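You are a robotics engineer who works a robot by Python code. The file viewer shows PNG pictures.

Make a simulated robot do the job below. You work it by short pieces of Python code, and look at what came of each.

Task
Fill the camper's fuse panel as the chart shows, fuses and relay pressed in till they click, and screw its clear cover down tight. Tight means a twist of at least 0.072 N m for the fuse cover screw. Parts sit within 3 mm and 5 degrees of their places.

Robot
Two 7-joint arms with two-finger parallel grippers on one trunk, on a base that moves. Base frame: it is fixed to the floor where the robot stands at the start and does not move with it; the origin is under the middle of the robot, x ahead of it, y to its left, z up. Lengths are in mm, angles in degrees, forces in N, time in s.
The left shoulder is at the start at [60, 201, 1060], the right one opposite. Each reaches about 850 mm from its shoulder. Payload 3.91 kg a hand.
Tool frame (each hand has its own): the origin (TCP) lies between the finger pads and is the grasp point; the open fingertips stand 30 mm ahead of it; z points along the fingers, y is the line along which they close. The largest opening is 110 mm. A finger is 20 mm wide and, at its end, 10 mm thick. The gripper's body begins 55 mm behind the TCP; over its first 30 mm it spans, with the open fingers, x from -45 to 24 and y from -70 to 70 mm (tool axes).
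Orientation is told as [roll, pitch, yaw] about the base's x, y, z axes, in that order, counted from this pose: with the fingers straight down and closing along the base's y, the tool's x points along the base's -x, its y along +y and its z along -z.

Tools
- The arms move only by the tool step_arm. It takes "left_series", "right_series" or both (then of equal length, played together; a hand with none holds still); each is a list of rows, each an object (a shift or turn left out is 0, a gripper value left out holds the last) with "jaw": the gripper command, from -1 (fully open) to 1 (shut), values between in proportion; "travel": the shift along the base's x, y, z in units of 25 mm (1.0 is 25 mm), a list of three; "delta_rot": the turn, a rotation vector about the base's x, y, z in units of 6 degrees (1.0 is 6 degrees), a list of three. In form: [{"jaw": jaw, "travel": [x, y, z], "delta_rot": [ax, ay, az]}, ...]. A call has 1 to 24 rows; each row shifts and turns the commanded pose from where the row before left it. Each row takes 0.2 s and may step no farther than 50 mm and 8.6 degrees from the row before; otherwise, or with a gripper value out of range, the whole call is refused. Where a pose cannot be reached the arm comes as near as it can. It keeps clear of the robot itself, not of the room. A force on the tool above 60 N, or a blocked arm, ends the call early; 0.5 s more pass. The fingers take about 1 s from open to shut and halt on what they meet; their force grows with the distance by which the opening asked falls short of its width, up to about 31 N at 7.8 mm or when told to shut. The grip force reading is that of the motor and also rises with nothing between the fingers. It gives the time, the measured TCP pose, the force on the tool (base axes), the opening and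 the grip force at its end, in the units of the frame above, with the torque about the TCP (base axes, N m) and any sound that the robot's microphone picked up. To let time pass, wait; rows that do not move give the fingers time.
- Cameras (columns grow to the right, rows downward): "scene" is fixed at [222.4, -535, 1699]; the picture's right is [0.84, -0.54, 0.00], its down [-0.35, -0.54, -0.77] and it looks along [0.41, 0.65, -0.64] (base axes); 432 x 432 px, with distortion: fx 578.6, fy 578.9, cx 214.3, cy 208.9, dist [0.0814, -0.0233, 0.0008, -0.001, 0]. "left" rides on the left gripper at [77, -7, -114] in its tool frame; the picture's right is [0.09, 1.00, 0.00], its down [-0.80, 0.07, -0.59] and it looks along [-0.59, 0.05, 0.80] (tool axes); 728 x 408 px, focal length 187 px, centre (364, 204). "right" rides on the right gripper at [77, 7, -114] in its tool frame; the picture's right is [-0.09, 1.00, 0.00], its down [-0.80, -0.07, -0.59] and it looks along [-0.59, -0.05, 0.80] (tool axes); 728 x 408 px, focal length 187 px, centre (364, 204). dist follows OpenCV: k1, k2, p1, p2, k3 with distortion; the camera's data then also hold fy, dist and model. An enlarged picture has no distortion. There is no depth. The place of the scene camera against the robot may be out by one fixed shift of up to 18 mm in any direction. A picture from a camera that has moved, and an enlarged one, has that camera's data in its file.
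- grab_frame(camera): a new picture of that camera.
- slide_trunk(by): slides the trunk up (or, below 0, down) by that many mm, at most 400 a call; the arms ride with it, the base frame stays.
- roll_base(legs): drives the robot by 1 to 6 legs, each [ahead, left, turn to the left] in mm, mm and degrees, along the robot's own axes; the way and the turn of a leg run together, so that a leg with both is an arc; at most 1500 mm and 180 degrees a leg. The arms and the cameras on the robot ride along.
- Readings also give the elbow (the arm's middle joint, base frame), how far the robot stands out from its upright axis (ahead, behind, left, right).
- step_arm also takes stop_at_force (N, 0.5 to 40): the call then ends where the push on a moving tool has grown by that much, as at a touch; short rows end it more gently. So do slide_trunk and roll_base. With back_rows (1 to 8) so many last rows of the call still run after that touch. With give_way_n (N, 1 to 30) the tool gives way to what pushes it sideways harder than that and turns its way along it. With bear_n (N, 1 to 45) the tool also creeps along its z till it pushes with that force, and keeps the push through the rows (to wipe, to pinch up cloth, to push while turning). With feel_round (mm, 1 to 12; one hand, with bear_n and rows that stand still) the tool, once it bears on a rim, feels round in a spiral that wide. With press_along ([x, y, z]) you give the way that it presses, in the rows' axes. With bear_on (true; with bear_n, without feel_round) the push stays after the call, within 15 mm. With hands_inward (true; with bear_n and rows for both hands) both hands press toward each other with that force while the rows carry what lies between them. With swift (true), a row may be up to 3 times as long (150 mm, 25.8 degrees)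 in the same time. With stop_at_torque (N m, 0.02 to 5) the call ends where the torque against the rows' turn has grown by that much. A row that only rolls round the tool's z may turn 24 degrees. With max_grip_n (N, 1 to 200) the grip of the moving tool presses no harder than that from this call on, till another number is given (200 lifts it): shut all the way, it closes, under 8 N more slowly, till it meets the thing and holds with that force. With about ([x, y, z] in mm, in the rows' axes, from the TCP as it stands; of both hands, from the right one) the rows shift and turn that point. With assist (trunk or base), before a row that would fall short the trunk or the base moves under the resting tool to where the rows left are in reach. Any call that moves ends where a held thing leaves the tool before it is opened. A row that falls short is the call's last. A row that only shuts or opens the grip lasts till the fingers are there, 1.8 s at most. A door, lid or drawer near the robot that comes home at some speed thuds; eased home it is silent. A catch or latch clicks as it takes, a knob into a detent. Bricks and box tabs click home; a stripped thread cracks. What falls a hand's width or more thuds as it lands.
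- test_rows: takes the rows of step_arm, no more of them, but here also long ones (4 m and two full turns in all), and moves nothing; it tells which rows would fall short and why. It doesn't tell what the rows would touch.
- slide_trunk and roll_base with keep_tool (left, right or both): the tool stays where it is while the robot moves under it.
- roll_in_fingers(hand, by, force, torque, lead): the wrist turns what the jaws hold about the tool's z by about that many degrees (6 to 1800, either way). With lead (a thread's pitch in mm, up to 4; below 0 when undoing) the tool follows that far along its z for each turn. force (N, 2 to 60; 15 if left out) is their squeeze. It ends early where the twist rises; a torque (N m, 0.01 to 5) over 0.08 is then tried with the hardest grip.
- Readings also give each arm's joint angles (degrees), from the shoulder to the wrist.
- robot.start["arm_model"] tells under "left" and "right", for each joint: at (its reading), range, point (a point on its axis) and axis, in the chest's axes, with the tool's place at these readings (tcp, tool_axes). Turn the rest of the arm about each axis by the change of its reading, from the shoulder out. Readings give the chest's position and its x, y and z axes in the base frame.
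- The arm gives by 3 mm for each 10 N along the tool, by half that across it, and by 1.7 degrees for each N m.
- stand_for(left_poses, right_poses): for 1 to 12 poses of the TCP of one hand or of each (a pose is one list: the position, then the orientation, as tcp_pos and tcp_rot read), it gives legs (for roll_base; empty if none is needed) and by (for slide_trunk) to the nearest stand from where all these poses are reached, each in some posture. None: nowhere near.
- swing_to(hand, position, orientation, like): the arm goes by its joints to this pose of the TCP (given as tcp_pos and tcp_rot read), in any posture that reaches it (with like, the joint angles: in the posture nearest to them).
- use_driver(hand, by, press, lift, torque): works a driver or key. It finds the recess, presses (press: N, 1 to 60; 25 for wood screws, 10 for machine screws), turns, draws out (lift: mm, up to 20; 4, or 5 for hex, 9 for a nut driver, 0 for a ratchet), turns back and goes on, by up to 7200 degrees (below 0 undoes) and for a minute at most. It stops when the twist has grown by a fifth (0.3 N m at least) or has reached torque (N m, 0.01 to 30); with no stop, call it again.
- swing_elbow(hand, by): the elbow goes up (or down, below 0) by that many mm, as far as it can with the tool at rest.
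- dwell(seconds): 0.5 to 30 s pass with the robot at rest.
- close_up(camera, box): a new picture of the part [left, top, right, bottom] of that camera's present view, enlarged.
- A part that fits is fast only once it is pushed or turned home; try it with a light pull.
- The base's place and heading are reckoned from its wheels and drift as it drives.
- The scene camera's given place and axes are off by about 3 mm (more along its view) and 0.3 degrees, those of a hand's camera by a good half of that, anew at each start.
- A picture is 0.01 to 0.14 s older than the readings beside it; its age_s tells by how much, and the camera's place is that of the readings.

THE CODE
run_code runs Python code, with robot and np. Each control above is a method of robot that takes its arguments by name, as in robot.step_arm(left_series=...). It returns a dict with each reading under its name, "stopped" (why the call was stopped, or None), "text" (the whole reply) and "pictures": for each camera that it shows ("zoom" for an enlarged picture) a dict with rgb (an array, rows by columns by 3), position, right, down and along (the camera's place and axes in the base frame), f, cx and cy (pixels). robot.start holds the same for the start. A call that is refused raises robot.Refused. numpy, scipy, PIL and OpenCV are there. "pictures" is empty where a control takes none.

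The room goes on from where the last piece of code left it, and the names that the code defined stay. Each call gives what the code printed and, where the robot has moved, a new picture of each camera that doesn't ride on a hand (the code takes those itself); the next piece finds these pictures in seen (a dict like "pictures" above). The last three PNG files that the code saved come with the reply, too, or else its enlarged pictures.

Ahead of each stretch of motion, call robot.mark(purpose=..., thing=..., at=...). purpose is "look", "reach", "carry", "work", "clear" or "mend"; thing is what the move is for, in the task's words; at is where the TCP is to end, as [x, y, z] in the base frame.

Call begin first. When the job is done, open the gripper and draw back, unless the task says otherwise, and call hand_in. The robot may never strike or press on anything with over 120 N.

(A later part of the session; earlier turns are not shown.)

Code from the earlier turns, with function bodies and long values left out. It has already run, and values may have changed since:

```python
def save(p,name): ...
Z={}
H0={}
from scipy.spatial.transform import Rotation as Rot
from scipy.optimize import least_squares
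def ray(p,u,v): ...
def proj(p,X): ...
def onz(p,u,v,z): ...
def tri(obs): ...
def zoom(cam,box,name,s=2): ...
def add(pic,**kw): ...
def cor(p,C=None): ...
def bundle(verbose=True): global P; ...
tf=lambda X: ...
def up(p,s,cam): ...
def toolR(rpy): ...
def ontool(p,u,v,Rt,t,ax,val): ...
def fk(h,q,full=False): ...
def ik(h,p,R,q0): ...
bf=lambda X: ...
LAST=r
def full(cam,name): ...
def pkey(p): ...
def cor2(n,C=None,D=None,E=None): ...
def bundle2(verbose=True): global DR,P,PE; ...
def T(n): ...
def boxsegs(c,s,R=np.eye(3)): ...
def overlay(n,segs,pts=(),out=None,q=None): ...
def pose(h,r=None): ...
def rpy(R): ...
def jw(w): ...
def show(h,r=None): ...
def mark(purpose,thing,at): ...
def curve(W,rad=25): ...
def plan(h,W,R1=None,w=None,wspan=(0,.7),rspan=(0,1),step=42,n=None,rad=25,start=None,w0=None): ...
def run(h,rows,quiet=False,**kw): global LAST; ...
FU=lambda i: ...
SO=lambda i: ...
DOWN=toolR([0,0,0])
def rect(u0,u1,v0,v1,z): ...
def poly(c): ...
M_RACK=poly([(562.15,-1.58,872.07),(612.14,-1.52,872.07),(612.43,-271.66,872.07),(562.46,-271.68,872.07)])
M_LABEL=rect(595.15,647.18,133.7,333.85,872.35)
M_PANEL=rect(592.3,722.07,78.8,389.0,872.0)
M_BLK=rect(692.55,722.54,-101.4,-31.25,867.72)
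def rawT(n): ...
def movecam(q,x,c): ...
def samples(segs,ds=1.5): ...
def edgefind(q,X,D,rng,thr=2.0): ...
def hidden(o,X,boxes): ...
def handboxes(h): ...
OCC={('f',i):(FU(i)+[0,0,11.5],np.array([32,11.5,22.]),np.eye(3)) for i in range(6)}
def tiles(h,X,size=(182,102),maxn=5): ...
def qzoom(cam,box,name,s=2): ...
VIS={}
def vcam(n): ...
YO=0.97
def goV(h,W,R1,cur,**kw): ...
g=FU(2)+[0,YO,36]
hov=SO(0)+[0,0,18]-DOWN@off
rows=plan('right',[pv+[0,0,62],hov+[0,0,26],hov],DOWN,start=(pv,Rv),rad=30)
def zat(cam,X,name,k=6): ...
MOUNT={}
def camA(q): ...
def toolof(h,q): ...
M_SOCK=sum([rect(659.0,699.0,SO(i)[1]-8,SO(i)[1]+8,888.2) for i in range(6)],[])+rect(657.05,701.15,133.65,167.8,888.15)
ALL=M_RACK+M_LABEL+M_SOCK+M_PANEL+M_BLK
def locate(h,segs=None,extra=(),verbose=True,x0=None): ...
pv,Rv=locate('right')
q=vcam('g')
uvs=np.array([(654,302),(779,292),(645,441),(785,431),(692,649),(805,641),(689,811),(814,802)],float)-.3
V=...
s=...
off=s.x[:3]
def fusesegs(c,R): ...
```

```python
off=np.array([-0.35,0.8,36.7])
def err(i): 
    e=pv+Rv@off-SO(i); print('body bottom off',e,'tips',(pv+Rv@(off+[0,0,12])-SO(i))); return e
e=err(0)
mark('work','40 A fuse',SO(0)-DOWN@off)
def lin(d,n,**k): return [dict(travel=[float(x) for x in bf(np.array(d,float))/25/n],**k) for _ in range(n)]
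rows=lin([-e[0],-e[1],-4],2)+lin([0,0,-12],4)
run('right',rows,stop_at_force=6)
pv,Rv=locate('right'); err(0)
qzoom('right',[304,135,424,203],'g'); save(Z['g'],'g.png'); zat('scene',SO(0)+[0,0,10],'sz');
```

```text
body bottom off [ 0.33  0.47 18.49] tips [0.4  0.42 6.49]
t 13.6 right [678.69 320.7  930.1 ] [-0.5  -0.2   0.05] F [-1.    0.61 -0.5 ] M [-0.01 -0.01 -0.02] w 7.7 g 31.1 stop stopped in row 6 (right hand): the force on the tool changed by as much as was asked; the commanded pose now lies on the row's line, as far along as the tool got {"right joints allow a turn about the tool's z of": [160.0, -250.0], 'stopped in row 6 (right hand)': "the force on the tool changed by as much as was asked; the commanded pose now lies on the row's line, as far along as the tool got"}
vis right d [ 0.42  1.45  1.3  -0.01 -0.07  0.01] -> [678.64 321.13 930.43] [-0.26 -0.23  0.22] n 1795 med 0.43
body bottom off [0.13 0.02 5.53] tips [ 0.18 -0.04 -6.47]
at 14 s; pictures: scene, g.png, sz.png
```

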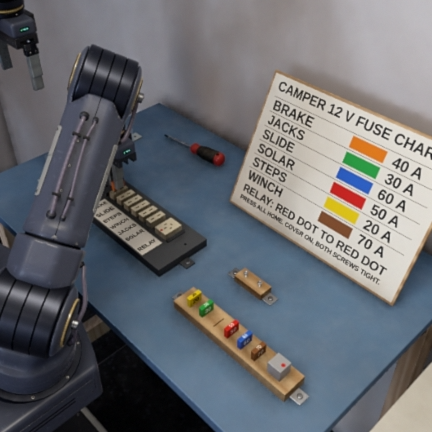

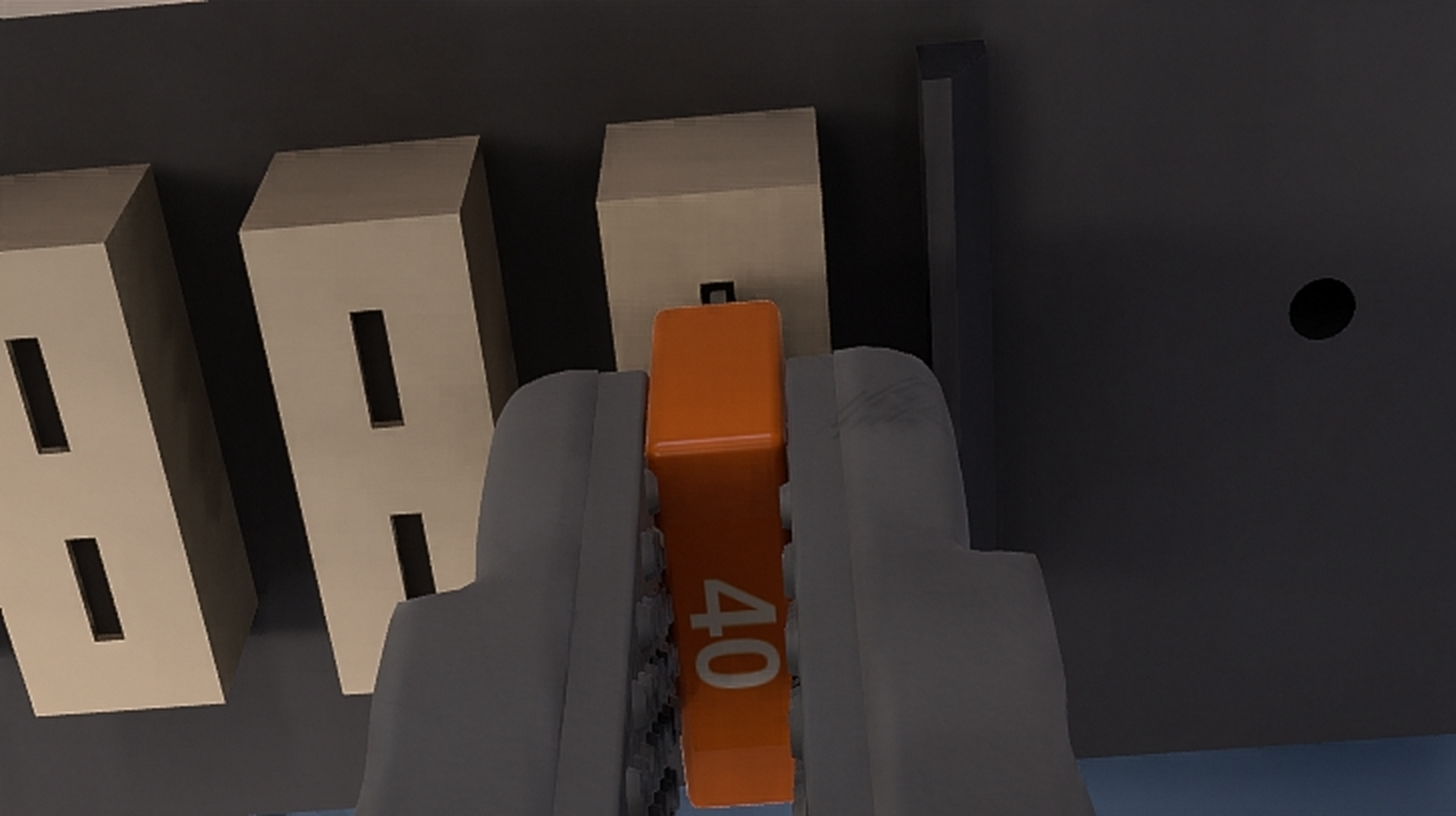

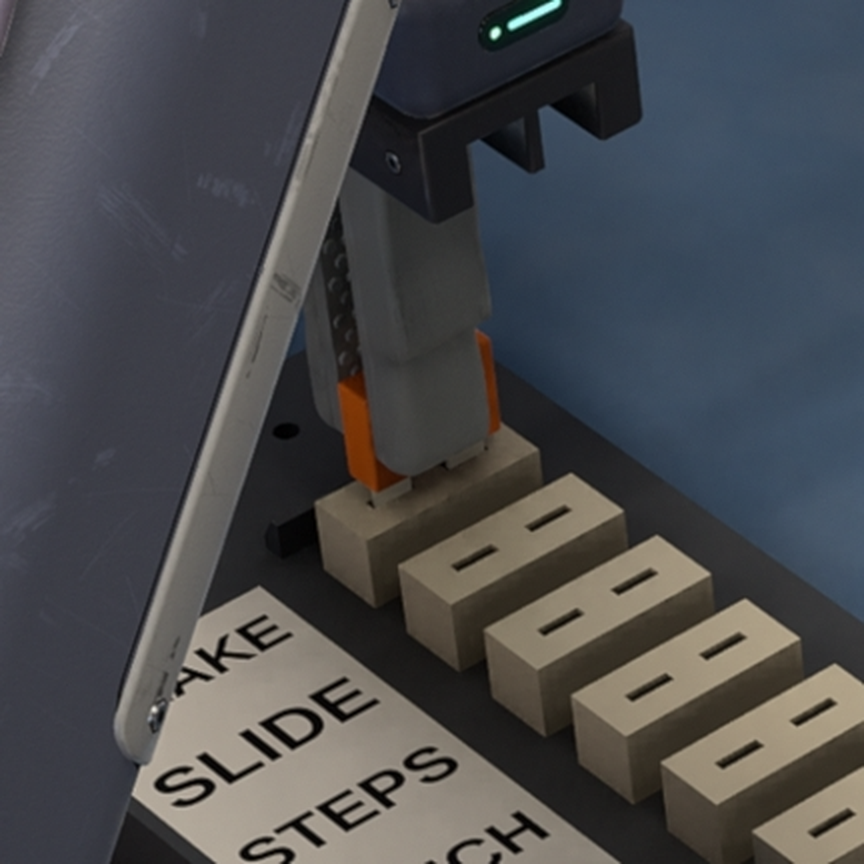

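```python
def show(h,r=None):
    r=LAST if r is None else r; p,R=pose(h,r)
    extra={k:v for k,v in r.items() if k not in robot.start and k!='pictures' and 'joints allow' not in k and not k.startswith('stopped')}
    print('t',r['t'],h,p,rpy(R),'F',tf(r[h+'_wrist_force']),'M',tf(r[h+'_moment']),'w',r[h+'_grip_width'],'g',r[h+'_grasp_force'],'stop',r['stopped'],extra)
run('right',lin([0,0,-13],5),stop_at_force=28)
print(LAST['text'][-500:])
pv,Rv=locate('right'); err(0)
qzoom('right',[304,135,424,203],'g'); save(Z['g'],'g.png'); zat('scene',SO(0)+[0,0,10],'sz');
```

```text
t 14.8 right [677.98 320.23 923.8 ] [-0.1  -0.4   0.15] F [-2.06 -1.12 16.6 ] M [-0.04  0.05 -0.02] w 7.7 g 30.8 stop None {'heard': 'snap'}
-0.05, 0.04, -0.02]
right_grip_width: 7.7
right_grasp_force: 30.8
right_joint angles: [-36.1, 58.2, 9.5, 79.2, -27.1, 59.9, 59.4]
right_elbow: [510.2, 194.8, 1284.4]
right joints allow a turn about the tool's z of: [160.0, -250.0]
trunk travel left (down, up): [-504.0, 86.0]
robot x, y, heading: [201.2, 235.3, 11.6]
stands out: [484.0, 287.0, 381.0, 297.0]
chest position: [203.0, 237.1, 1059.2]
chest axes: [[0.9799, 0.1993, -0.0006], [-0.1993, 0.9799, -0.0007], [0.0004, 0.0008, 1.0]]
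heard: snap
vis right d [-0.39  0.98 -0.08  0.01  0.12 -0.04] -> [678.42 320.97 925.03] [-0.1  -0.55  0.2 ] n 1741 med 0.41
body bottom off [ 0.11 -0.04  0.13] tips [  0.23  -0.06 -11.87]
at 15 s; pictures: scene, g.png, sz.png
```

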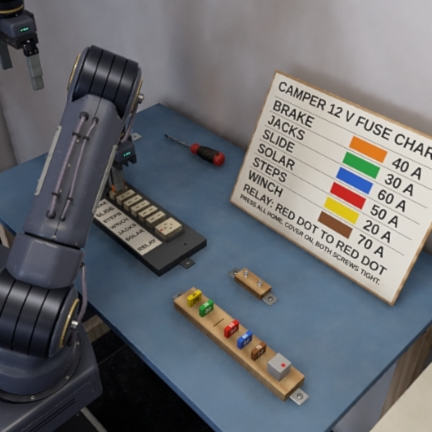

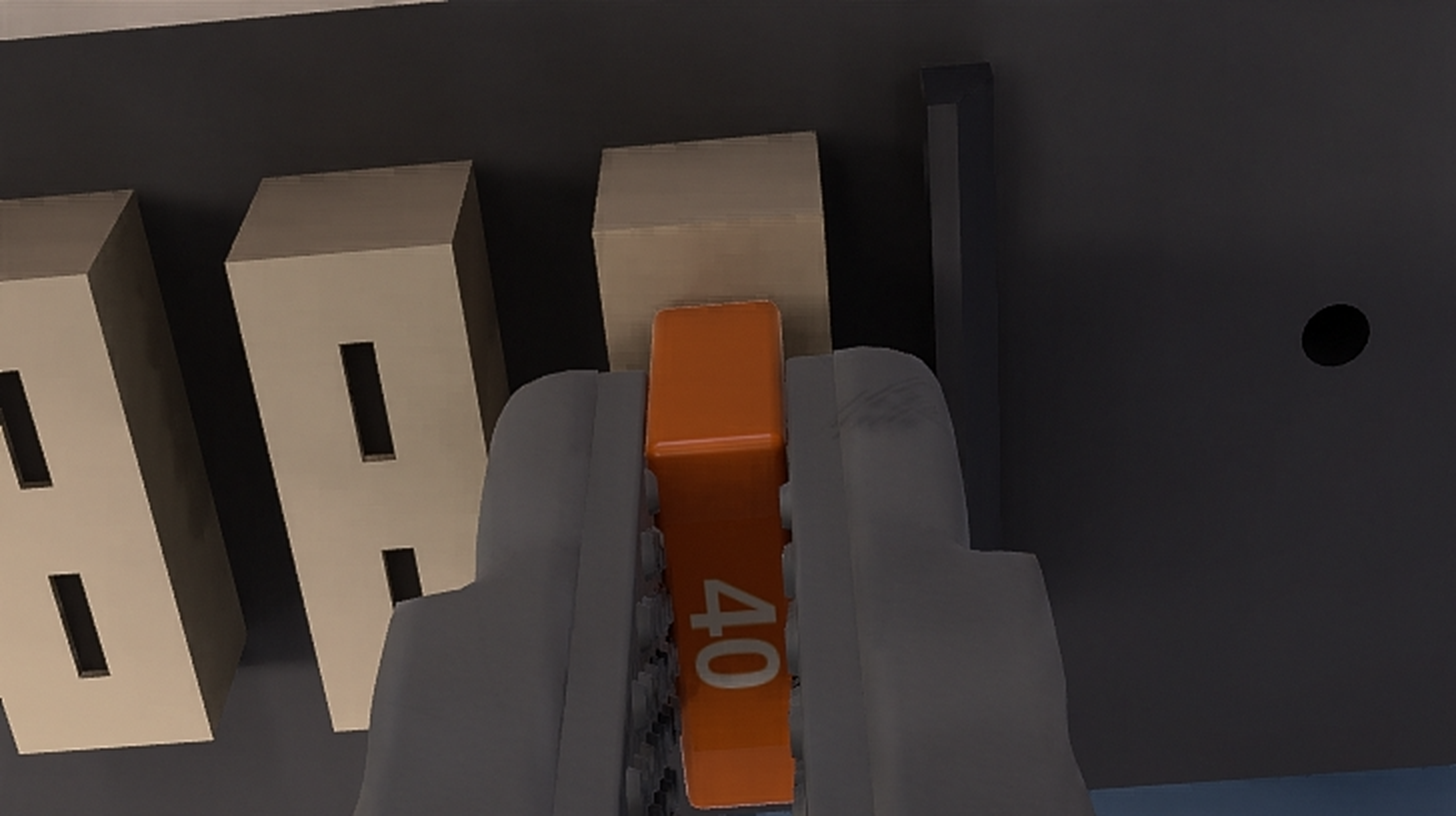

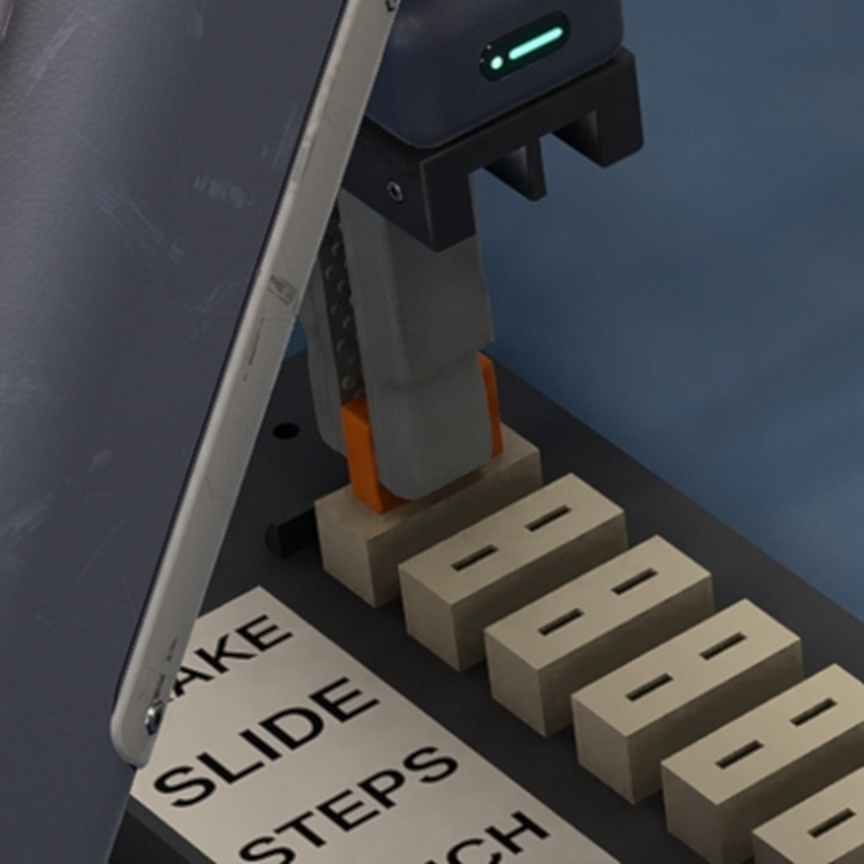

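```python
run('right',lin([0,0,9],3)+[{},{}])
pv,Rv=locate('right'); err(0)
```

```text
t 15.9 right [678.18 320.2  923.9 ] [-0.2  -0.3   0.05] F [ 1.61  2.43 -6.4 ] M [ 0.1  -0.05  0.  ] w 7.7 g 31.0 stop None {'left_mean force': [0.3, -0.11, -0.18], 'right_mean force': [0.76, 2.43, -5.61]}
vis right d [ 0.11  1.73 -0.59  0.    0.09 -0.07] -> [678.55 320.94 925.13] [-0.08 -0.37  0.24] n 1759 med 0.43
body bottom off [ 0.13 -0.06  0.23] tips [  0.2   -0.08 -11.77]
at 16 s; pictures: scene, 117_zoom.png, 118_zoom.png, 119_zoom.png
```

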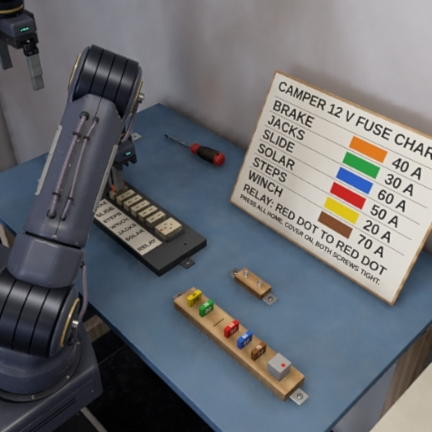

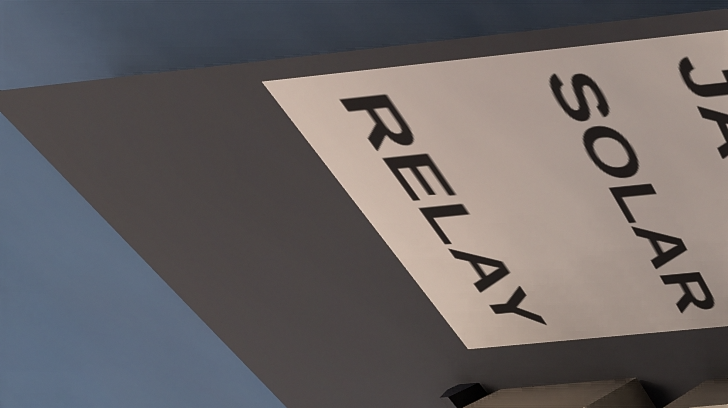

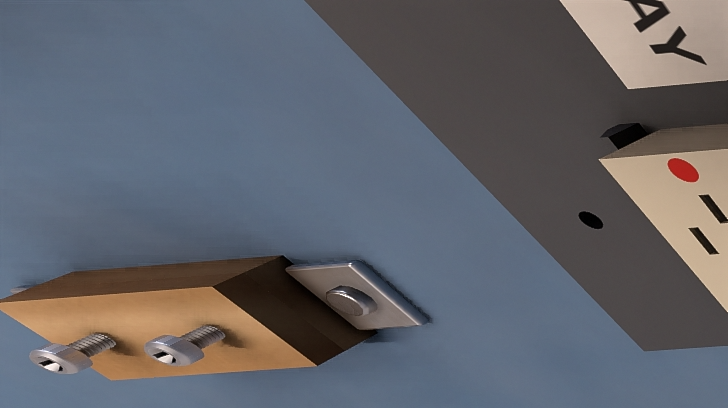

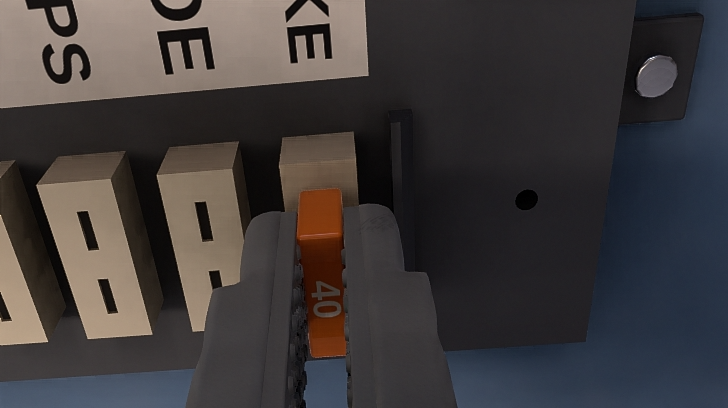

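```python
GB=[304,140,424,208]
def fuse_edges(off,name='g'):
    q=vcam(name); out=[]
    for x,z in((13.9,0),(-14.2,-21.6)):
        X=np.array([pv+Rv@(off+[x,y,z]) for y in np.linspace(-2.6,2.6,14) if z<0 or abs(y)>1.5]); D=np.tile(Rv[:,1],(len(X),1))
        I,uv,nn=edgefind(q,X,D,13,1.0)
        out.append(np.median([ontool(q,*a,Rv,pv,2,off[2]+z)[0]-off[0]-x for a in uv]) if len(I) else np.nan)
    return np.array(out)
off=Rv.T@(SO(0)+[0,0,.1]-pv); print(off)
qzoom('right',GB,'g'); FE0=fuse_edges(off); print(FE0)
OFF0=np.array([0,off[1],36.8]); 
def release_and_go(h,w,W,R1,thing,nxt,at,dz=2.0,up_=28,w2=None,**kw):
    mark('clear',thing,pv+[0,0,up_])
    run(h,[{'jaw':jw(w)}],quiet=True)
    st=pv+[0,0,dz]
    rows=plan(h,[pv+[0,0,up_+16]]+W,R1,start=(st,Rv),w=w2,wspan=(.3,.7),**kw)
    mark('reach',nxt,at)
    run(h,rows)
def grip_fuse(i):
    global pv,Rv,off
    pv,Rv=locate('right')
    g=FU(i)-DOWN@OFF0
    assert np.abs((pv-g)[:2]).max()<3.5
    run('right',plan('right',[g],DOWN,start=(pv,Rv))+[{'jaw':1.0}])
    pv,Rv=locate('right'); off=Rv.T@(FU(i)-pv); print('off',off); off[1]=OFF0[1]
    qzoom('right',GB,'g'); print('edge dx',fuse_edges(off)-FE0)
    assert 6.5<LAST['right_grip_width']<9
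def carry_fuse(i,j,name):
    global pv,Rv,off
    OCC.pop(('f',i),None)
    hov=SO(j)+[0,0,19]-DOWN@off
    mark('carry',name,SO(j)-DOWN@off)
    run('right',plan('right',[pv+[0,0,62],hov+[0,0,26],hov],DOWN,start=(pv,Rv),rad=30))
    pv,Rv=locate('right'); qzoom('right',GB,'g'); d=fuse_edges(off)-FE0; print('edge dx',d); err(j)
    overlay('g',fusesegs(pv+Rv@off,Rv)+M_SOCK,q=vcam('g'))
    return d
OCC[('s',0)]=(SO(0)+[0,0,11.5],np.array([32,11.5,22.]),np.eye(3))
g=FU(4)-DOWN@OFF0
release_and_go('right',17,[g+[0,0,56],g+[0,0,20]],DOWN,'40 A fuse','60 A fuse',g)
grip_fuse(4)
d=carry_fuse(4,1,'60 A fuse')
```

```text
[-0.22  0.86 36.83]
[-0.13 -0.47]
t 22.3 right [ 587.12 -161.4   927.4 ] [-0.1   0.2  -0.35] F [ 0.16 -0.75  0.3 ] M [ 0.03 -0.01  0.  ] w 16.9 g 0.0 stop None {}
vis right d [0.24 1.23 0.66 0.05 0.06 0.07] -> [ 587.03 -160.69  928.8 ] [-0.01  0.17 -0.05] n 955 med 0.34
t 24.0 right [ 586.57 -159.05  908.5 ] [-0.1   0.2  -0.35] F [-0.24  0.35 -0.1 ] M [ 0.02 -0.    0.  ] w 8.0 g 31.3 stop None {}
vis right d [0.06 1.05 0.16 0.09 0.14 0.01] -> [ 586.85 -160.39  908.3 ] [ 0.03  0.25 -0.05] n 764 med 0.27
off [-0.58  0.82 36.22]
edge dx [0.6  0.59]
t 28.3 right [679.34 295.99 941.1 ] [-0.1   0.1  -0.25] F [ 0.53 -1.43  1.3 ] M [-0.02 -0.05 -0.01] w 8.0 g 31.3 stop None {}
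vis right d [-0.14  1.22 -0.29  0.17  0.08 -0.11] -> [679.17 296.71 943.3 ] [ 0.09 -0.06 -0.15] n 1726 med 0.55
edge dx [0.45 0.54]
body bottom off [ 0.79  1.9  18.88] tips [0.8  1.92 6.88]
at 28 s; pictures: scene, g.png
```

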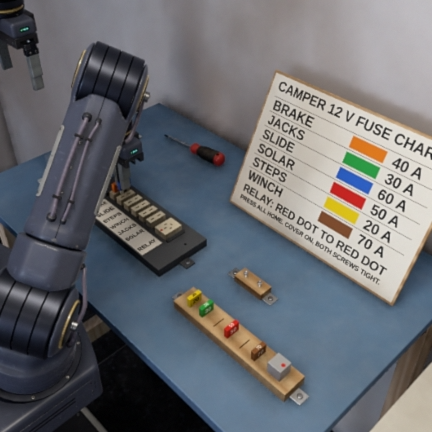

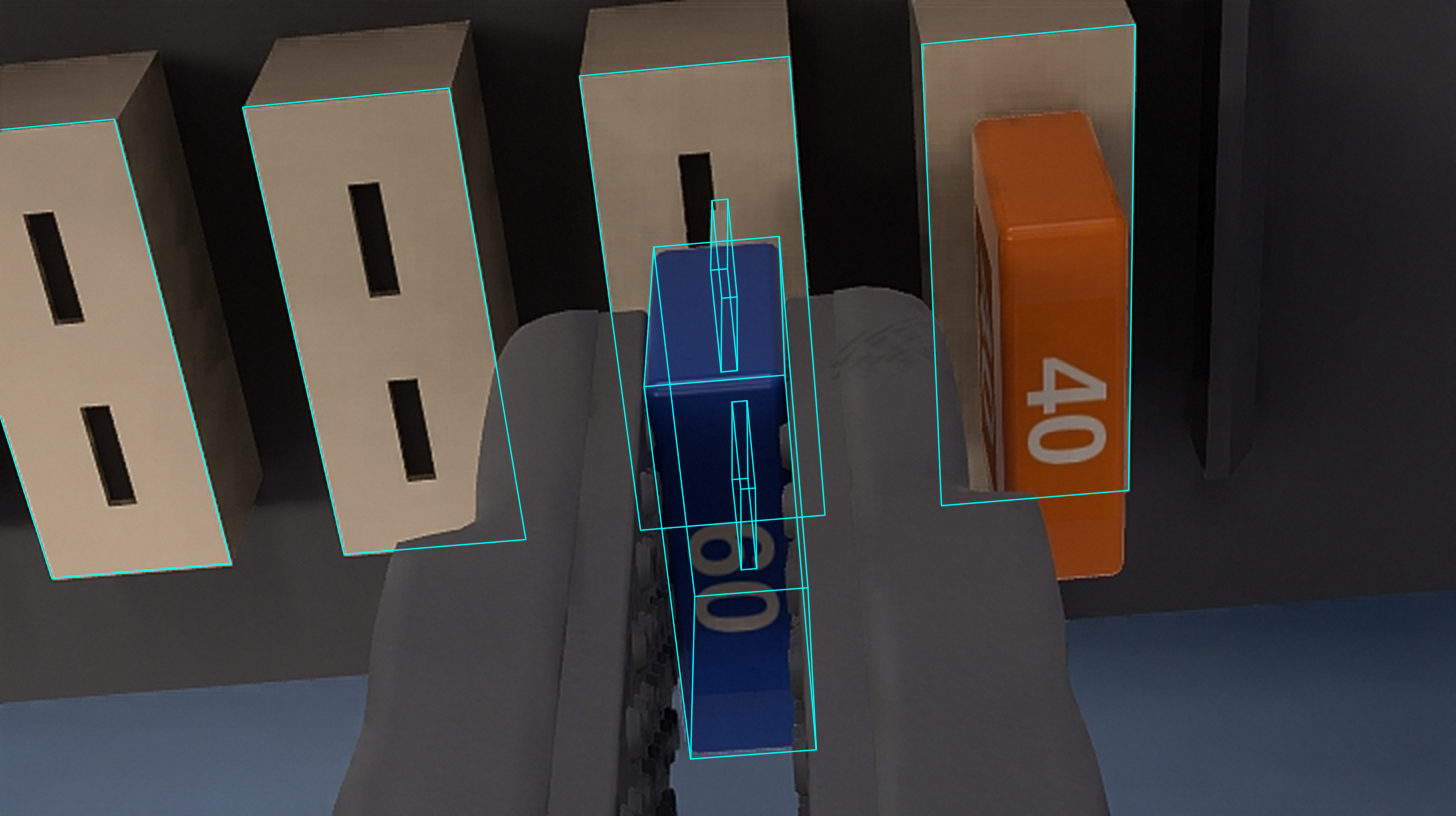

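```python
def insert(j,name,press=7.5):
    global pv,Rv
    mark('work',name,SO(j)-DOWN@off)
    tip=lambda: pv+Rv@(off+[0,0,12])-SO(j)
    e=tip()
    if np.abs(e[:2]).max()>0.6:
        run('right',lin([-e[0],-e[1],-(e[2]-3)],2),quiet=True)
        pv,Rv=locate('right',verbose=False); e=tip(); print('tips',e)
        if np.abs(e[:2]).max()>0.9: return False
    run('right',lin([-e[0],-e[1],-(e[2]-2)],1 if e[2]<4.5 else 2)+lin([0,0,-7],2),stop_at_force=6)
    st=LAST['stopped']
    pv,Rv=locate('right',verbose=False); e=err(j)
    if st or e[2]>9: return False
    run('right',lin([0,0,-(e[2]+press)],5),stop_at_force=30)
    heard=LAST.get('heard'); F=LAST['right_wrist_force'][2]
    pv,Rv=locate('right',verbose=False); e=err(j)
    if not heard or LAST['stopped']: return False
    run('right',lin([0,0,(F+4.5)*.4],3)+[{},{}])
    pv,Rv=locate('right',verbose=False); e=err(j)
    qzoom('right',GB,'g2'); overlay('g2',boxsegs(SO(j)+[0,0,10.8],np.array([29.2,8.9,21.6])),q=vcam('g2'))
    OCC[('s',j)]=(SO(j)+[0,0,11.5],np.array([32,11.5,22.]),np.eye(3))
    return e[2]<0.9 and LAST['right_mean force'][2]<-2
off[0]+=0.8*np.mean(d)
ok=insert(1,'60 A fuse'); print(ok)
```

```text
tips [-0.79 -1.35  2.63]
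False
at 30 s; pictures: scene, 149_zoom.png, 150_zoom.png, 151_zoom.png
```

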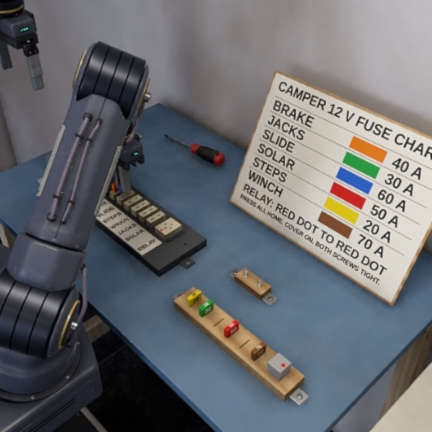

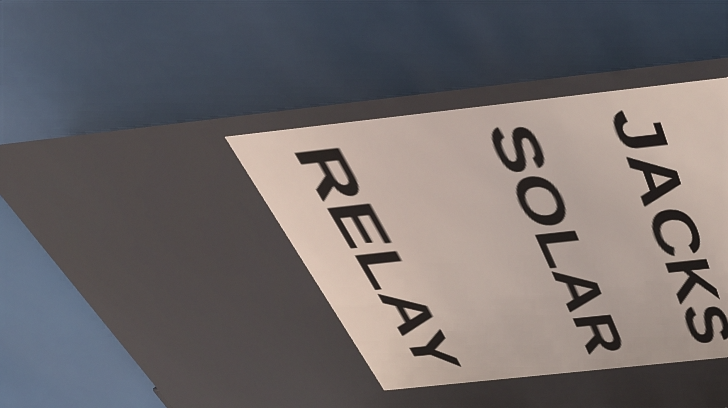

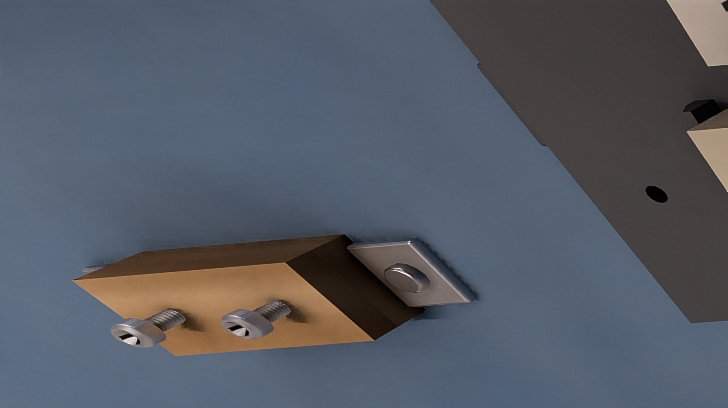

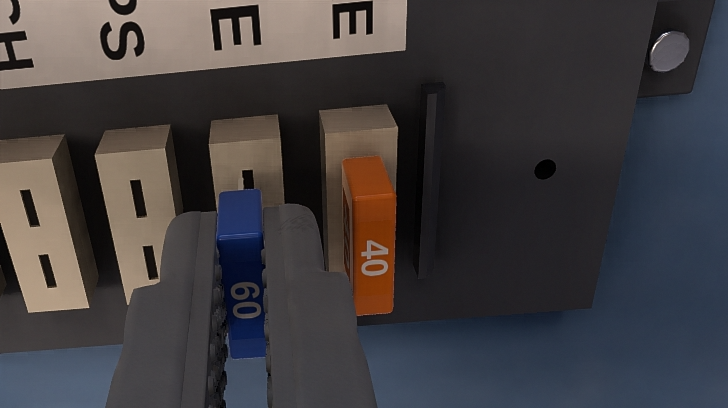

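```python
pv,Rv=locate('right'); e=pv+Rv@(off+[0,0,12])-SO(1); print(e)
run('right',lin([-.85*e[0],-.85*e[1],-.6],2))
pv,Rv=locate('right'); e=pv+Rv@(off+[0,0,12])-SO(1); print(e)
if np.abs(e[:2]).max()<=0.6: ok=insert(1,'60 A fuse'); print(ok)
else: save(Z['g'],'g.png')
```

```text
vis right d [ 0.38  0.39  0.16 -0.02 -0.05 -0.04] -> [677.97 293.44 939.05] [ 0.08 -0.06 -0.09] n 1596 med 0.49
[-0.79 -1.35  2.63]
t 30.3 right [677.77 294.27 937.3 ] [-0.1   0.1  -0.15] F [ 0.18 -0.14 -0.4 ] M [-0.02 -0.02 -0.03] w 8.0 g 31.2 stop None {}
vis right d [ 0.56  0.55 -0.03  0.12 -0.   -0.07] -> [679.1  294.17 939.32] [ 0.09 -0.05 -0.13] n 1597 med 0.51
[ 0.33 -0.62  2.9 ]
at 30 s; pictures: scene, g.png
```

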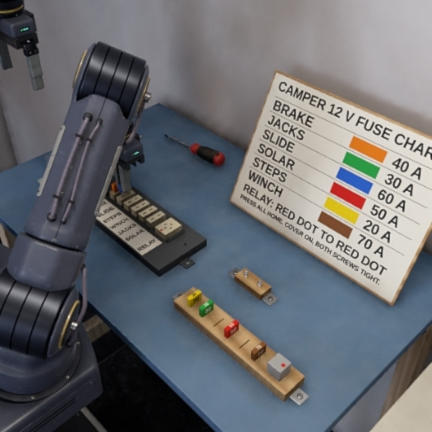

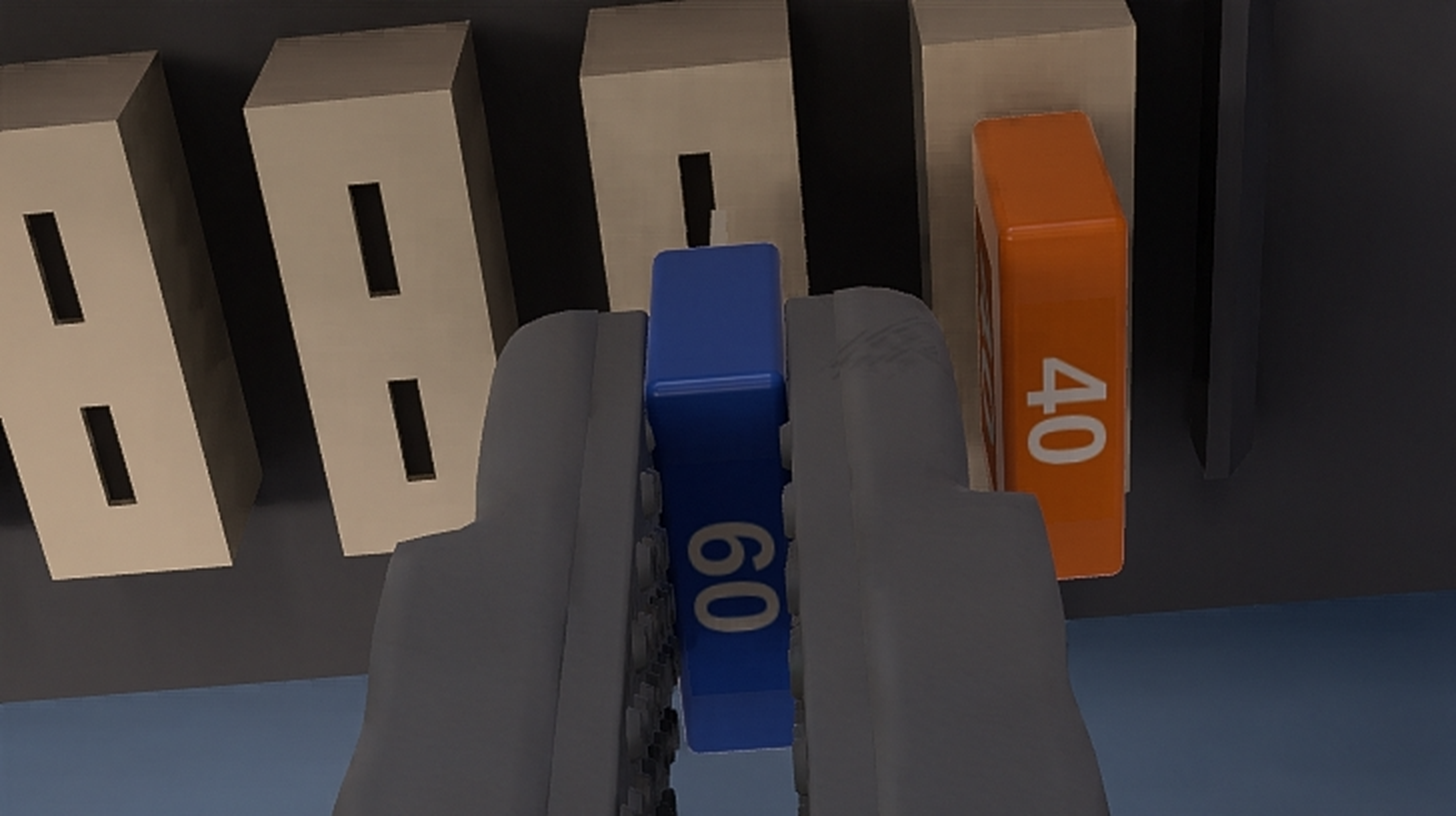

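```python
def press_home(j,press=7.5):
    global pv,Rv
    e=pv+Rv@off-SO(j)
    run('right',lin([0,0,-(e[2]+press)],5),stop_at_force=30)
    heard=LAST.get('heard'); F=LAST['right_wrist_force'][2]
    pv,Rv=locate('right',verbose=False); e=err(j)
    if not heard or LAST['stopped']: return False
    run('right',lin([0,0,(F+4.5)*.4],3)+[{},{}])
    pv,Rv=locate('right',verbose=False); e=err(j)
    OCC[('s',j)]=(SO(j)+[0,0,11.5],np.array([32,11.5,22.]),np.eye(3))
    return e[2]<0.9 and LAST['right_mean force'][2]<-2
def insert_(j,name):
    global pv,Rv
    mark('work',name,SO(j)-DOWN@off)
    tip=lambda: pv+Rv@(off+[0,0,12])-SO(j)
    e=tip()
    if np.abs(e[:2]).max()>0.8:
        run('right',lin([-.75*e[0],-.75*e[1],-(e[2]-2.5)],2),quiet=True)
        pv,Rv=locate('right',verbose=False); e=tip(); print('tips',e)
        if np.abs(e[:2]).max()>1.3: return False
    run('right',lin([-.7*e[0],-.7*e[1],-(e[2]-1.5)],1 if e[2]<4.5 else 2)+lin([0,0,-6],2),stop_at_force=5)
    st=LAST['stopped']
    pv,Rv=locate('right',verbose=False); e=err(j)
    if e[2]>9.5: return False
    return press_home(j)
def insert(j,name):
    ok=insert_(j,name)
    qzoom('right',GB,'g2'); overlay('g2',boxsegs(SO(j)+[0,0,10.8],np.array([29.2,8.9,21.6])) if ok else [],q=vcam('g2'))
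    return ok
ok=insert(1,'60 A fuse'); print(ok)
```

```text
t 31.4 right [677.18 295.92 931.8 ] [ 0.    0.   -0.15] F [0.26 0.25 3.8 ] M [ 0.01 -0.03  0.03] w 8.0 g 31.4 stop None {}
body bottom off [-0.24  0.16  8.76] tips [-0.23  0.17 -3.24]
t 32.7 right [677.53 295.13 922.6 ] [-0.2  -0.2  -0.15] F [-2.81 -2.8  20.4 ] M [-0.09  0.1   0.03] w 8.0 g 31.3 stop None {'heard': 'snap'}
body bottom off [-0.11  0.08 -0.7 ] tips [ -0.04   0.08 -12.7 ]
t 33.8 right [677.75 295.19 922.6 ] [-0.2  -0.1  -0.15] F [-0.14  0.33 -1.1 ] M [-0.    0.03  0.05] w 8.0 g 31.5 stop None {'left_mean force': [-0.26, 0.03, -0.1], 'right_mean force': [-0.14, -0.1, -0.58]}
body bottom off [-0.08  0.07 -0.64] tips [ -0.05   0.06 -12.64]
False
at 34 s; pictures: scene, g2.png
```

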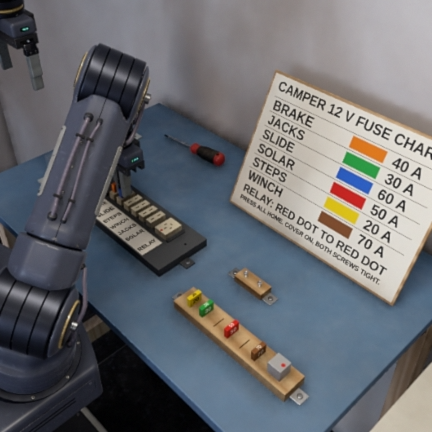

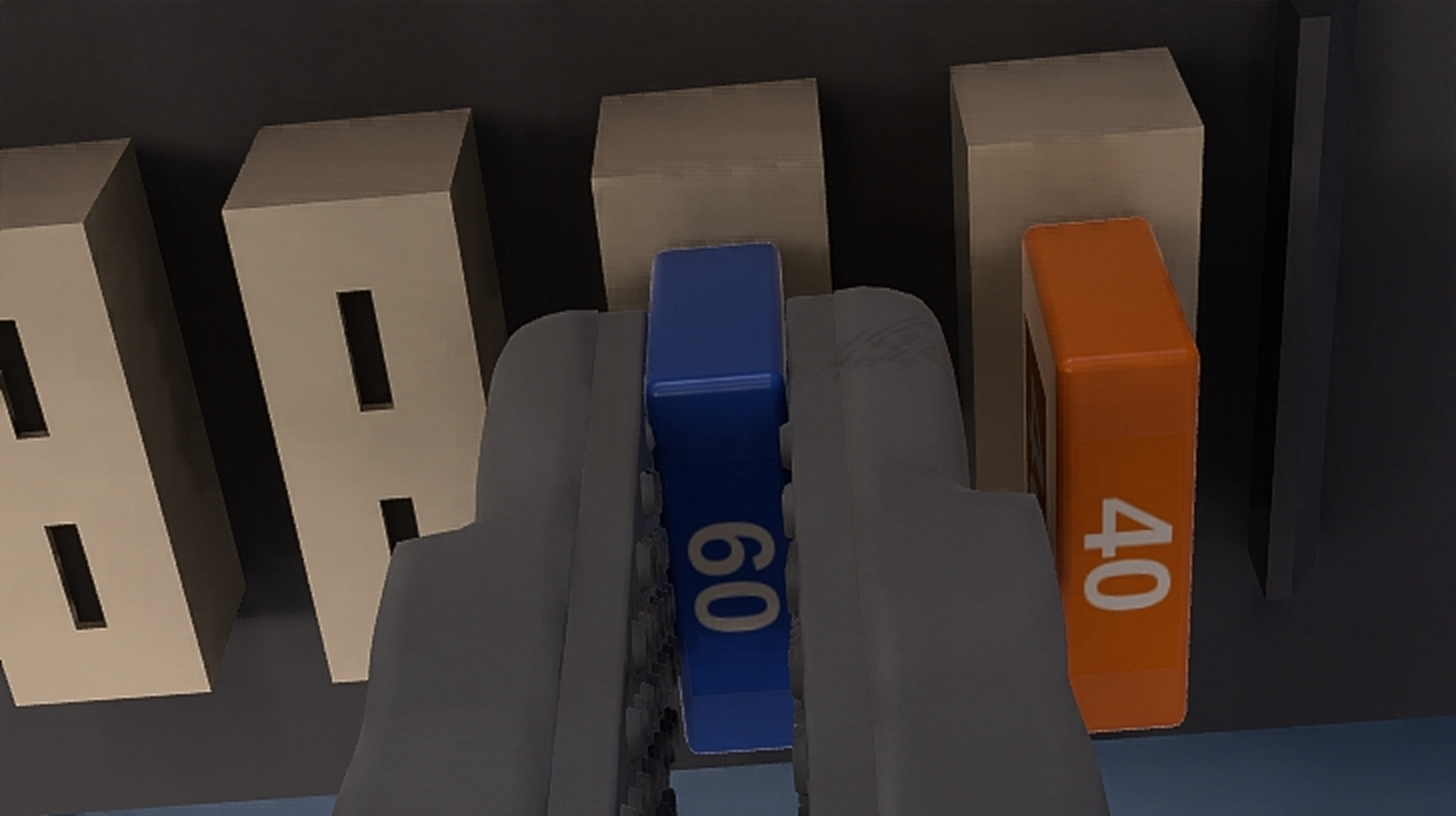

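```python
run('right',lin([0,0,1.5],1)+[{},{}]); pv,Rv=locate('right',verbose=False); e=err(1)
assert e[2]<0.3 and LAST['right_mean force'][2]<-2
def press_home(j,press=7.5):
    global pv,Rv
    e=pv+Rv@off-SO(j)
    run('right',lin([0,0,-(e[2]+press)],5),stop_at_force=30)
    heard=LAST.get('heard'); F=LAST['right_wrist_force'][2]
    pv,Rv=locate('right',verbose=False); e0=err(j)
    if not heard or LAST['stopped']: return False
    run('right',lin([0,0,F*.45+1.8],3)+[{},{}])
    pv,Rv=locate('right',verbose=False); e=err(j)
    OCC[('s',j)]=(SO(j)+[0,0,11.5],np.array([32,11.5,22.]),np.eye(3))
    return e[2]<0.9 and e[2]-e0[2]<.5 and LAST['right_mean force'][2]<-1.5
def next_fuse(prev,i,j,name):
    global off
    g=FU(i)-DOWN@OFF0
    release_and_go('right',16.5,[g+[0,0,56],g+[0,0,20]],DOWN,prev,name,g)
    grip_fuse(i); off[2]-=0.5
    d=carry_fuse(i,j,name)
    assert np.abs(d).max()<1.0
    off[0]+=0.8*np.mean(d)
    return insert(j,name)
print(next_fuse('60 A fuse',0,2,'20 A fuse'))
```

```text
t 34.5 right [677.73 295.09 922.7 ] [-0.2  -0.1  -0.15] F [-0.14 -0.69 -5.7 ] M [0.   0.06 0.06] w 8.0 g 31.5 stop None {'left_mean force': [-0.13, -0.51, -0.31], 'right_mean force': [-0.55, -0.23, -5.83]}
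body bottom off [-0.07  0.05 -0.58] tips [ -0.04   0.04 -12.58]
t 39.4 right [585.95 -33.06 928.2 ] [-0.2   0.1  -0.05] F [-0.02  0.41 -0.7 ] M [-0.05  0.    0.01] w 16.6 g 0.1 stop None {}
vis right d [-0.06  0.76  0.89  0.05  0.26 -0.02] -> [585.68 -33.1  930.06] [-0.1   0.13  0.11] n 1550 med 0.36
t 41.1 right [588.95 -32.85 908.6 ] [ 0.3  -0.3  -0.25] F [-0.06 -0.29 -0.5 ] M [ 0.01 -0.02 -0.03] w 7.6 g 30.9 stop None {}
vis right d [-0.26  1.28 -0.29 -0.05  0.11 -0.01] -> [587.85 -32.38 909.44] [ 0.26 -0.25  0.02] n 1386 med 0.37
off [ 0.86  0.66 37.36]
edge dx [0.32 0.12]
t 44.4 right [679.55 268.62 941.2 ] [-0.3   0.1  -0.25] F [-0.43  0.39 -0.9 ] M [-0.02 -0.03 -0.01] w 7.6 g 30.8 stop None {}
vis right d [ 0.9   0.09  0.99  0.07  0.02 -0.03] -> [679.56 268.71 942.74] [-0.05 -0.08 -0.04] n 1604 med 0.46
edge dx [0.39 0.67]
body bottom off [-0.25 -0.17 17.67] tips [-0.24 -0.18  5.67]
t 45.6 right [680.67 269.62 932.3 ] [-0.3   0.1  -0.15] F [-1.65 -0.59  3.1 ] M [-0.02  0.05  0.01] w 7.6 g 30.8 stop None {}
body bottom off [0.05 0.25 9.08] tips [ 0.08  0.24 -2.92]
t 46.9 right [678.89 269.87 923.4 ] [-0.2  -0.1  -0.15] F [-2.96 -2.06 17.7 ] M [-0.13  0.04  0.07] w 7.6 g 30.5 stop None {'heard': 'snap'}
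body bottom off [-0.    0.24  0.14] tips [  0.06   0.23 -11.86]
t 47.9 right [679.1  269.93 923.5 ] [-0.3   0.1  -0.25] F [-0.57  0.73 -3.6 ] M [ 0.05 -0.03  0.08] w 7.6 g 31.2 stop None {'left_mean force': [-0.04, -0.46, -0.28], 'right_mean force': [-0.85, 0.2, -2.47]}
body bottom off [0.03 0.23 0.23] tips [  0.04   0.21 -11.77]
True
at 48 s; pictures: scene, g.png, g2.png
```

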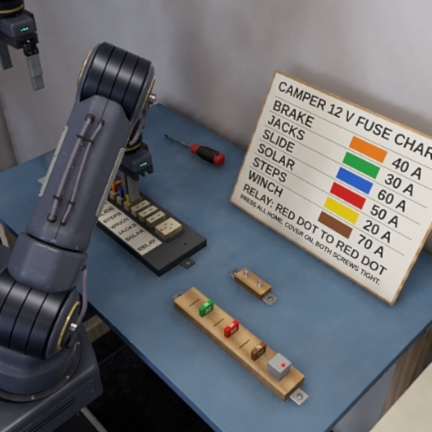

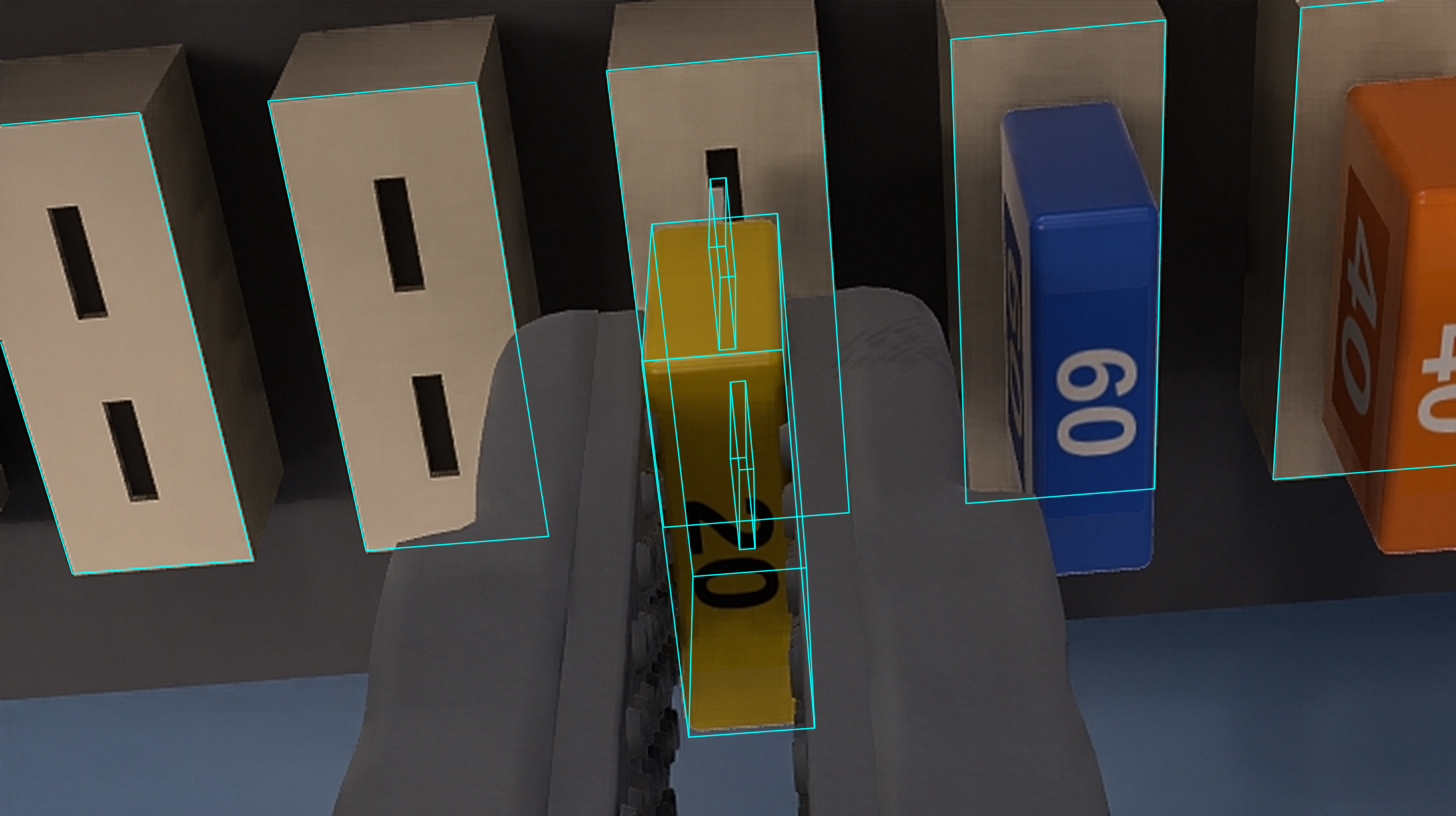

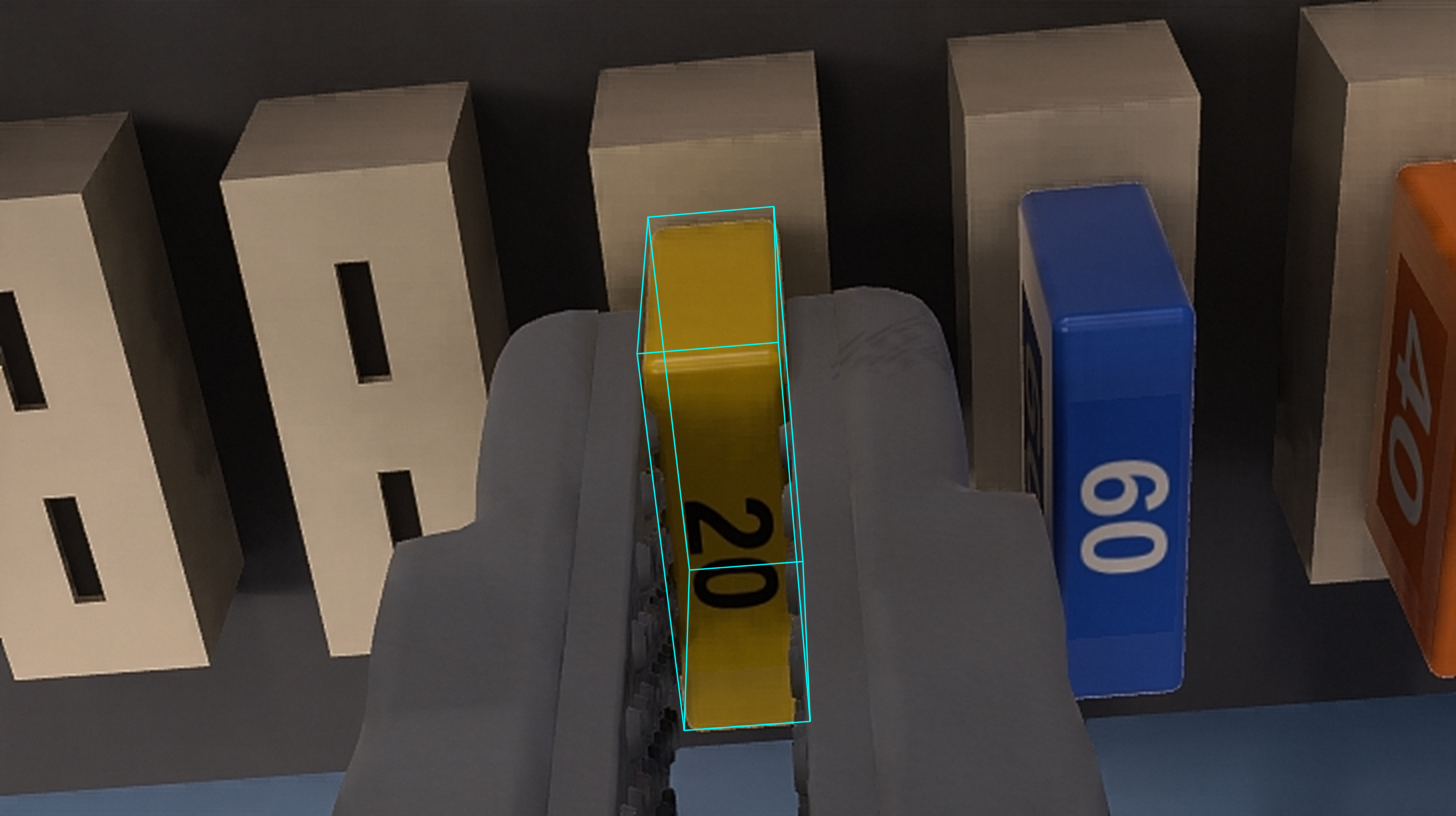

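```python
print(next_fuse('20 A fuse',5,3,'70 A fuse'))
```

```text
t 53.1 right [ 588.04 -190.86  927.1 ] [-0.3   0.2  -0.25] F [-0.26 -0.76  0.4 ] M [-0.01  0.    0.01] w 16.9 g 0.0 stop None {}
vis right d [ 0.72  0.85 -0.08  0.   -0.01  0.04] -> [ 587.87 -192.53  928.09] [-0.12  0.08  0.1 ] n 883 med 0.25
t 54.6 right [ 584.27 -191.33  907.5 ] [-0.2   0.4  -0.65] F [0.98 1.33 0.2 ] M [0.03 0.   0.01] w 7.9 g 31.3 stop None {}
vis right d [ 0.19  0.99 -0.45  0.14  0.09 -0.02] -> [ 586.34 -193.12  908.72] [-0.04  0.19 -0.41] n 621 med 0.25
off [-1.07  1.6  36.64]
edge dx [0.33 0.48]
t 58.8 right [677.95 244.36 942.2 ] [-0.1   0.   -0.25] F [ 0.16 -0.75 -0.7 ] M [-0.   -0.02  0.02] w 7.8 g 30.8 stop None {}
vis right d [ 0.53  1.13  0.52 -0.03  0.03  0.01] -> [677.93 244.12 942.91] [ 0.09 -0.28 -0.02] n 1521 med 0.41
edge dx [0.48 0.79]
body bottom off [ 0.18  1.35 18.58] tips [0.24 1.36 6.58]
tips [ 0.19 -0.2   2.93]
t 60.7 right [678.85 243.26 933.7 ] [-0.1   0.1  -0.15] F [-0.3  -1.47  4.4 ] M [-0.02  0.    0.01] w 7.8 g 31.1 stop None {}
body bottom off [0.13 0.1  9.82] tips [ 0.17  0.11 -2.18]
False
at 61 s; pictures: scene, g.png, g2.png
```

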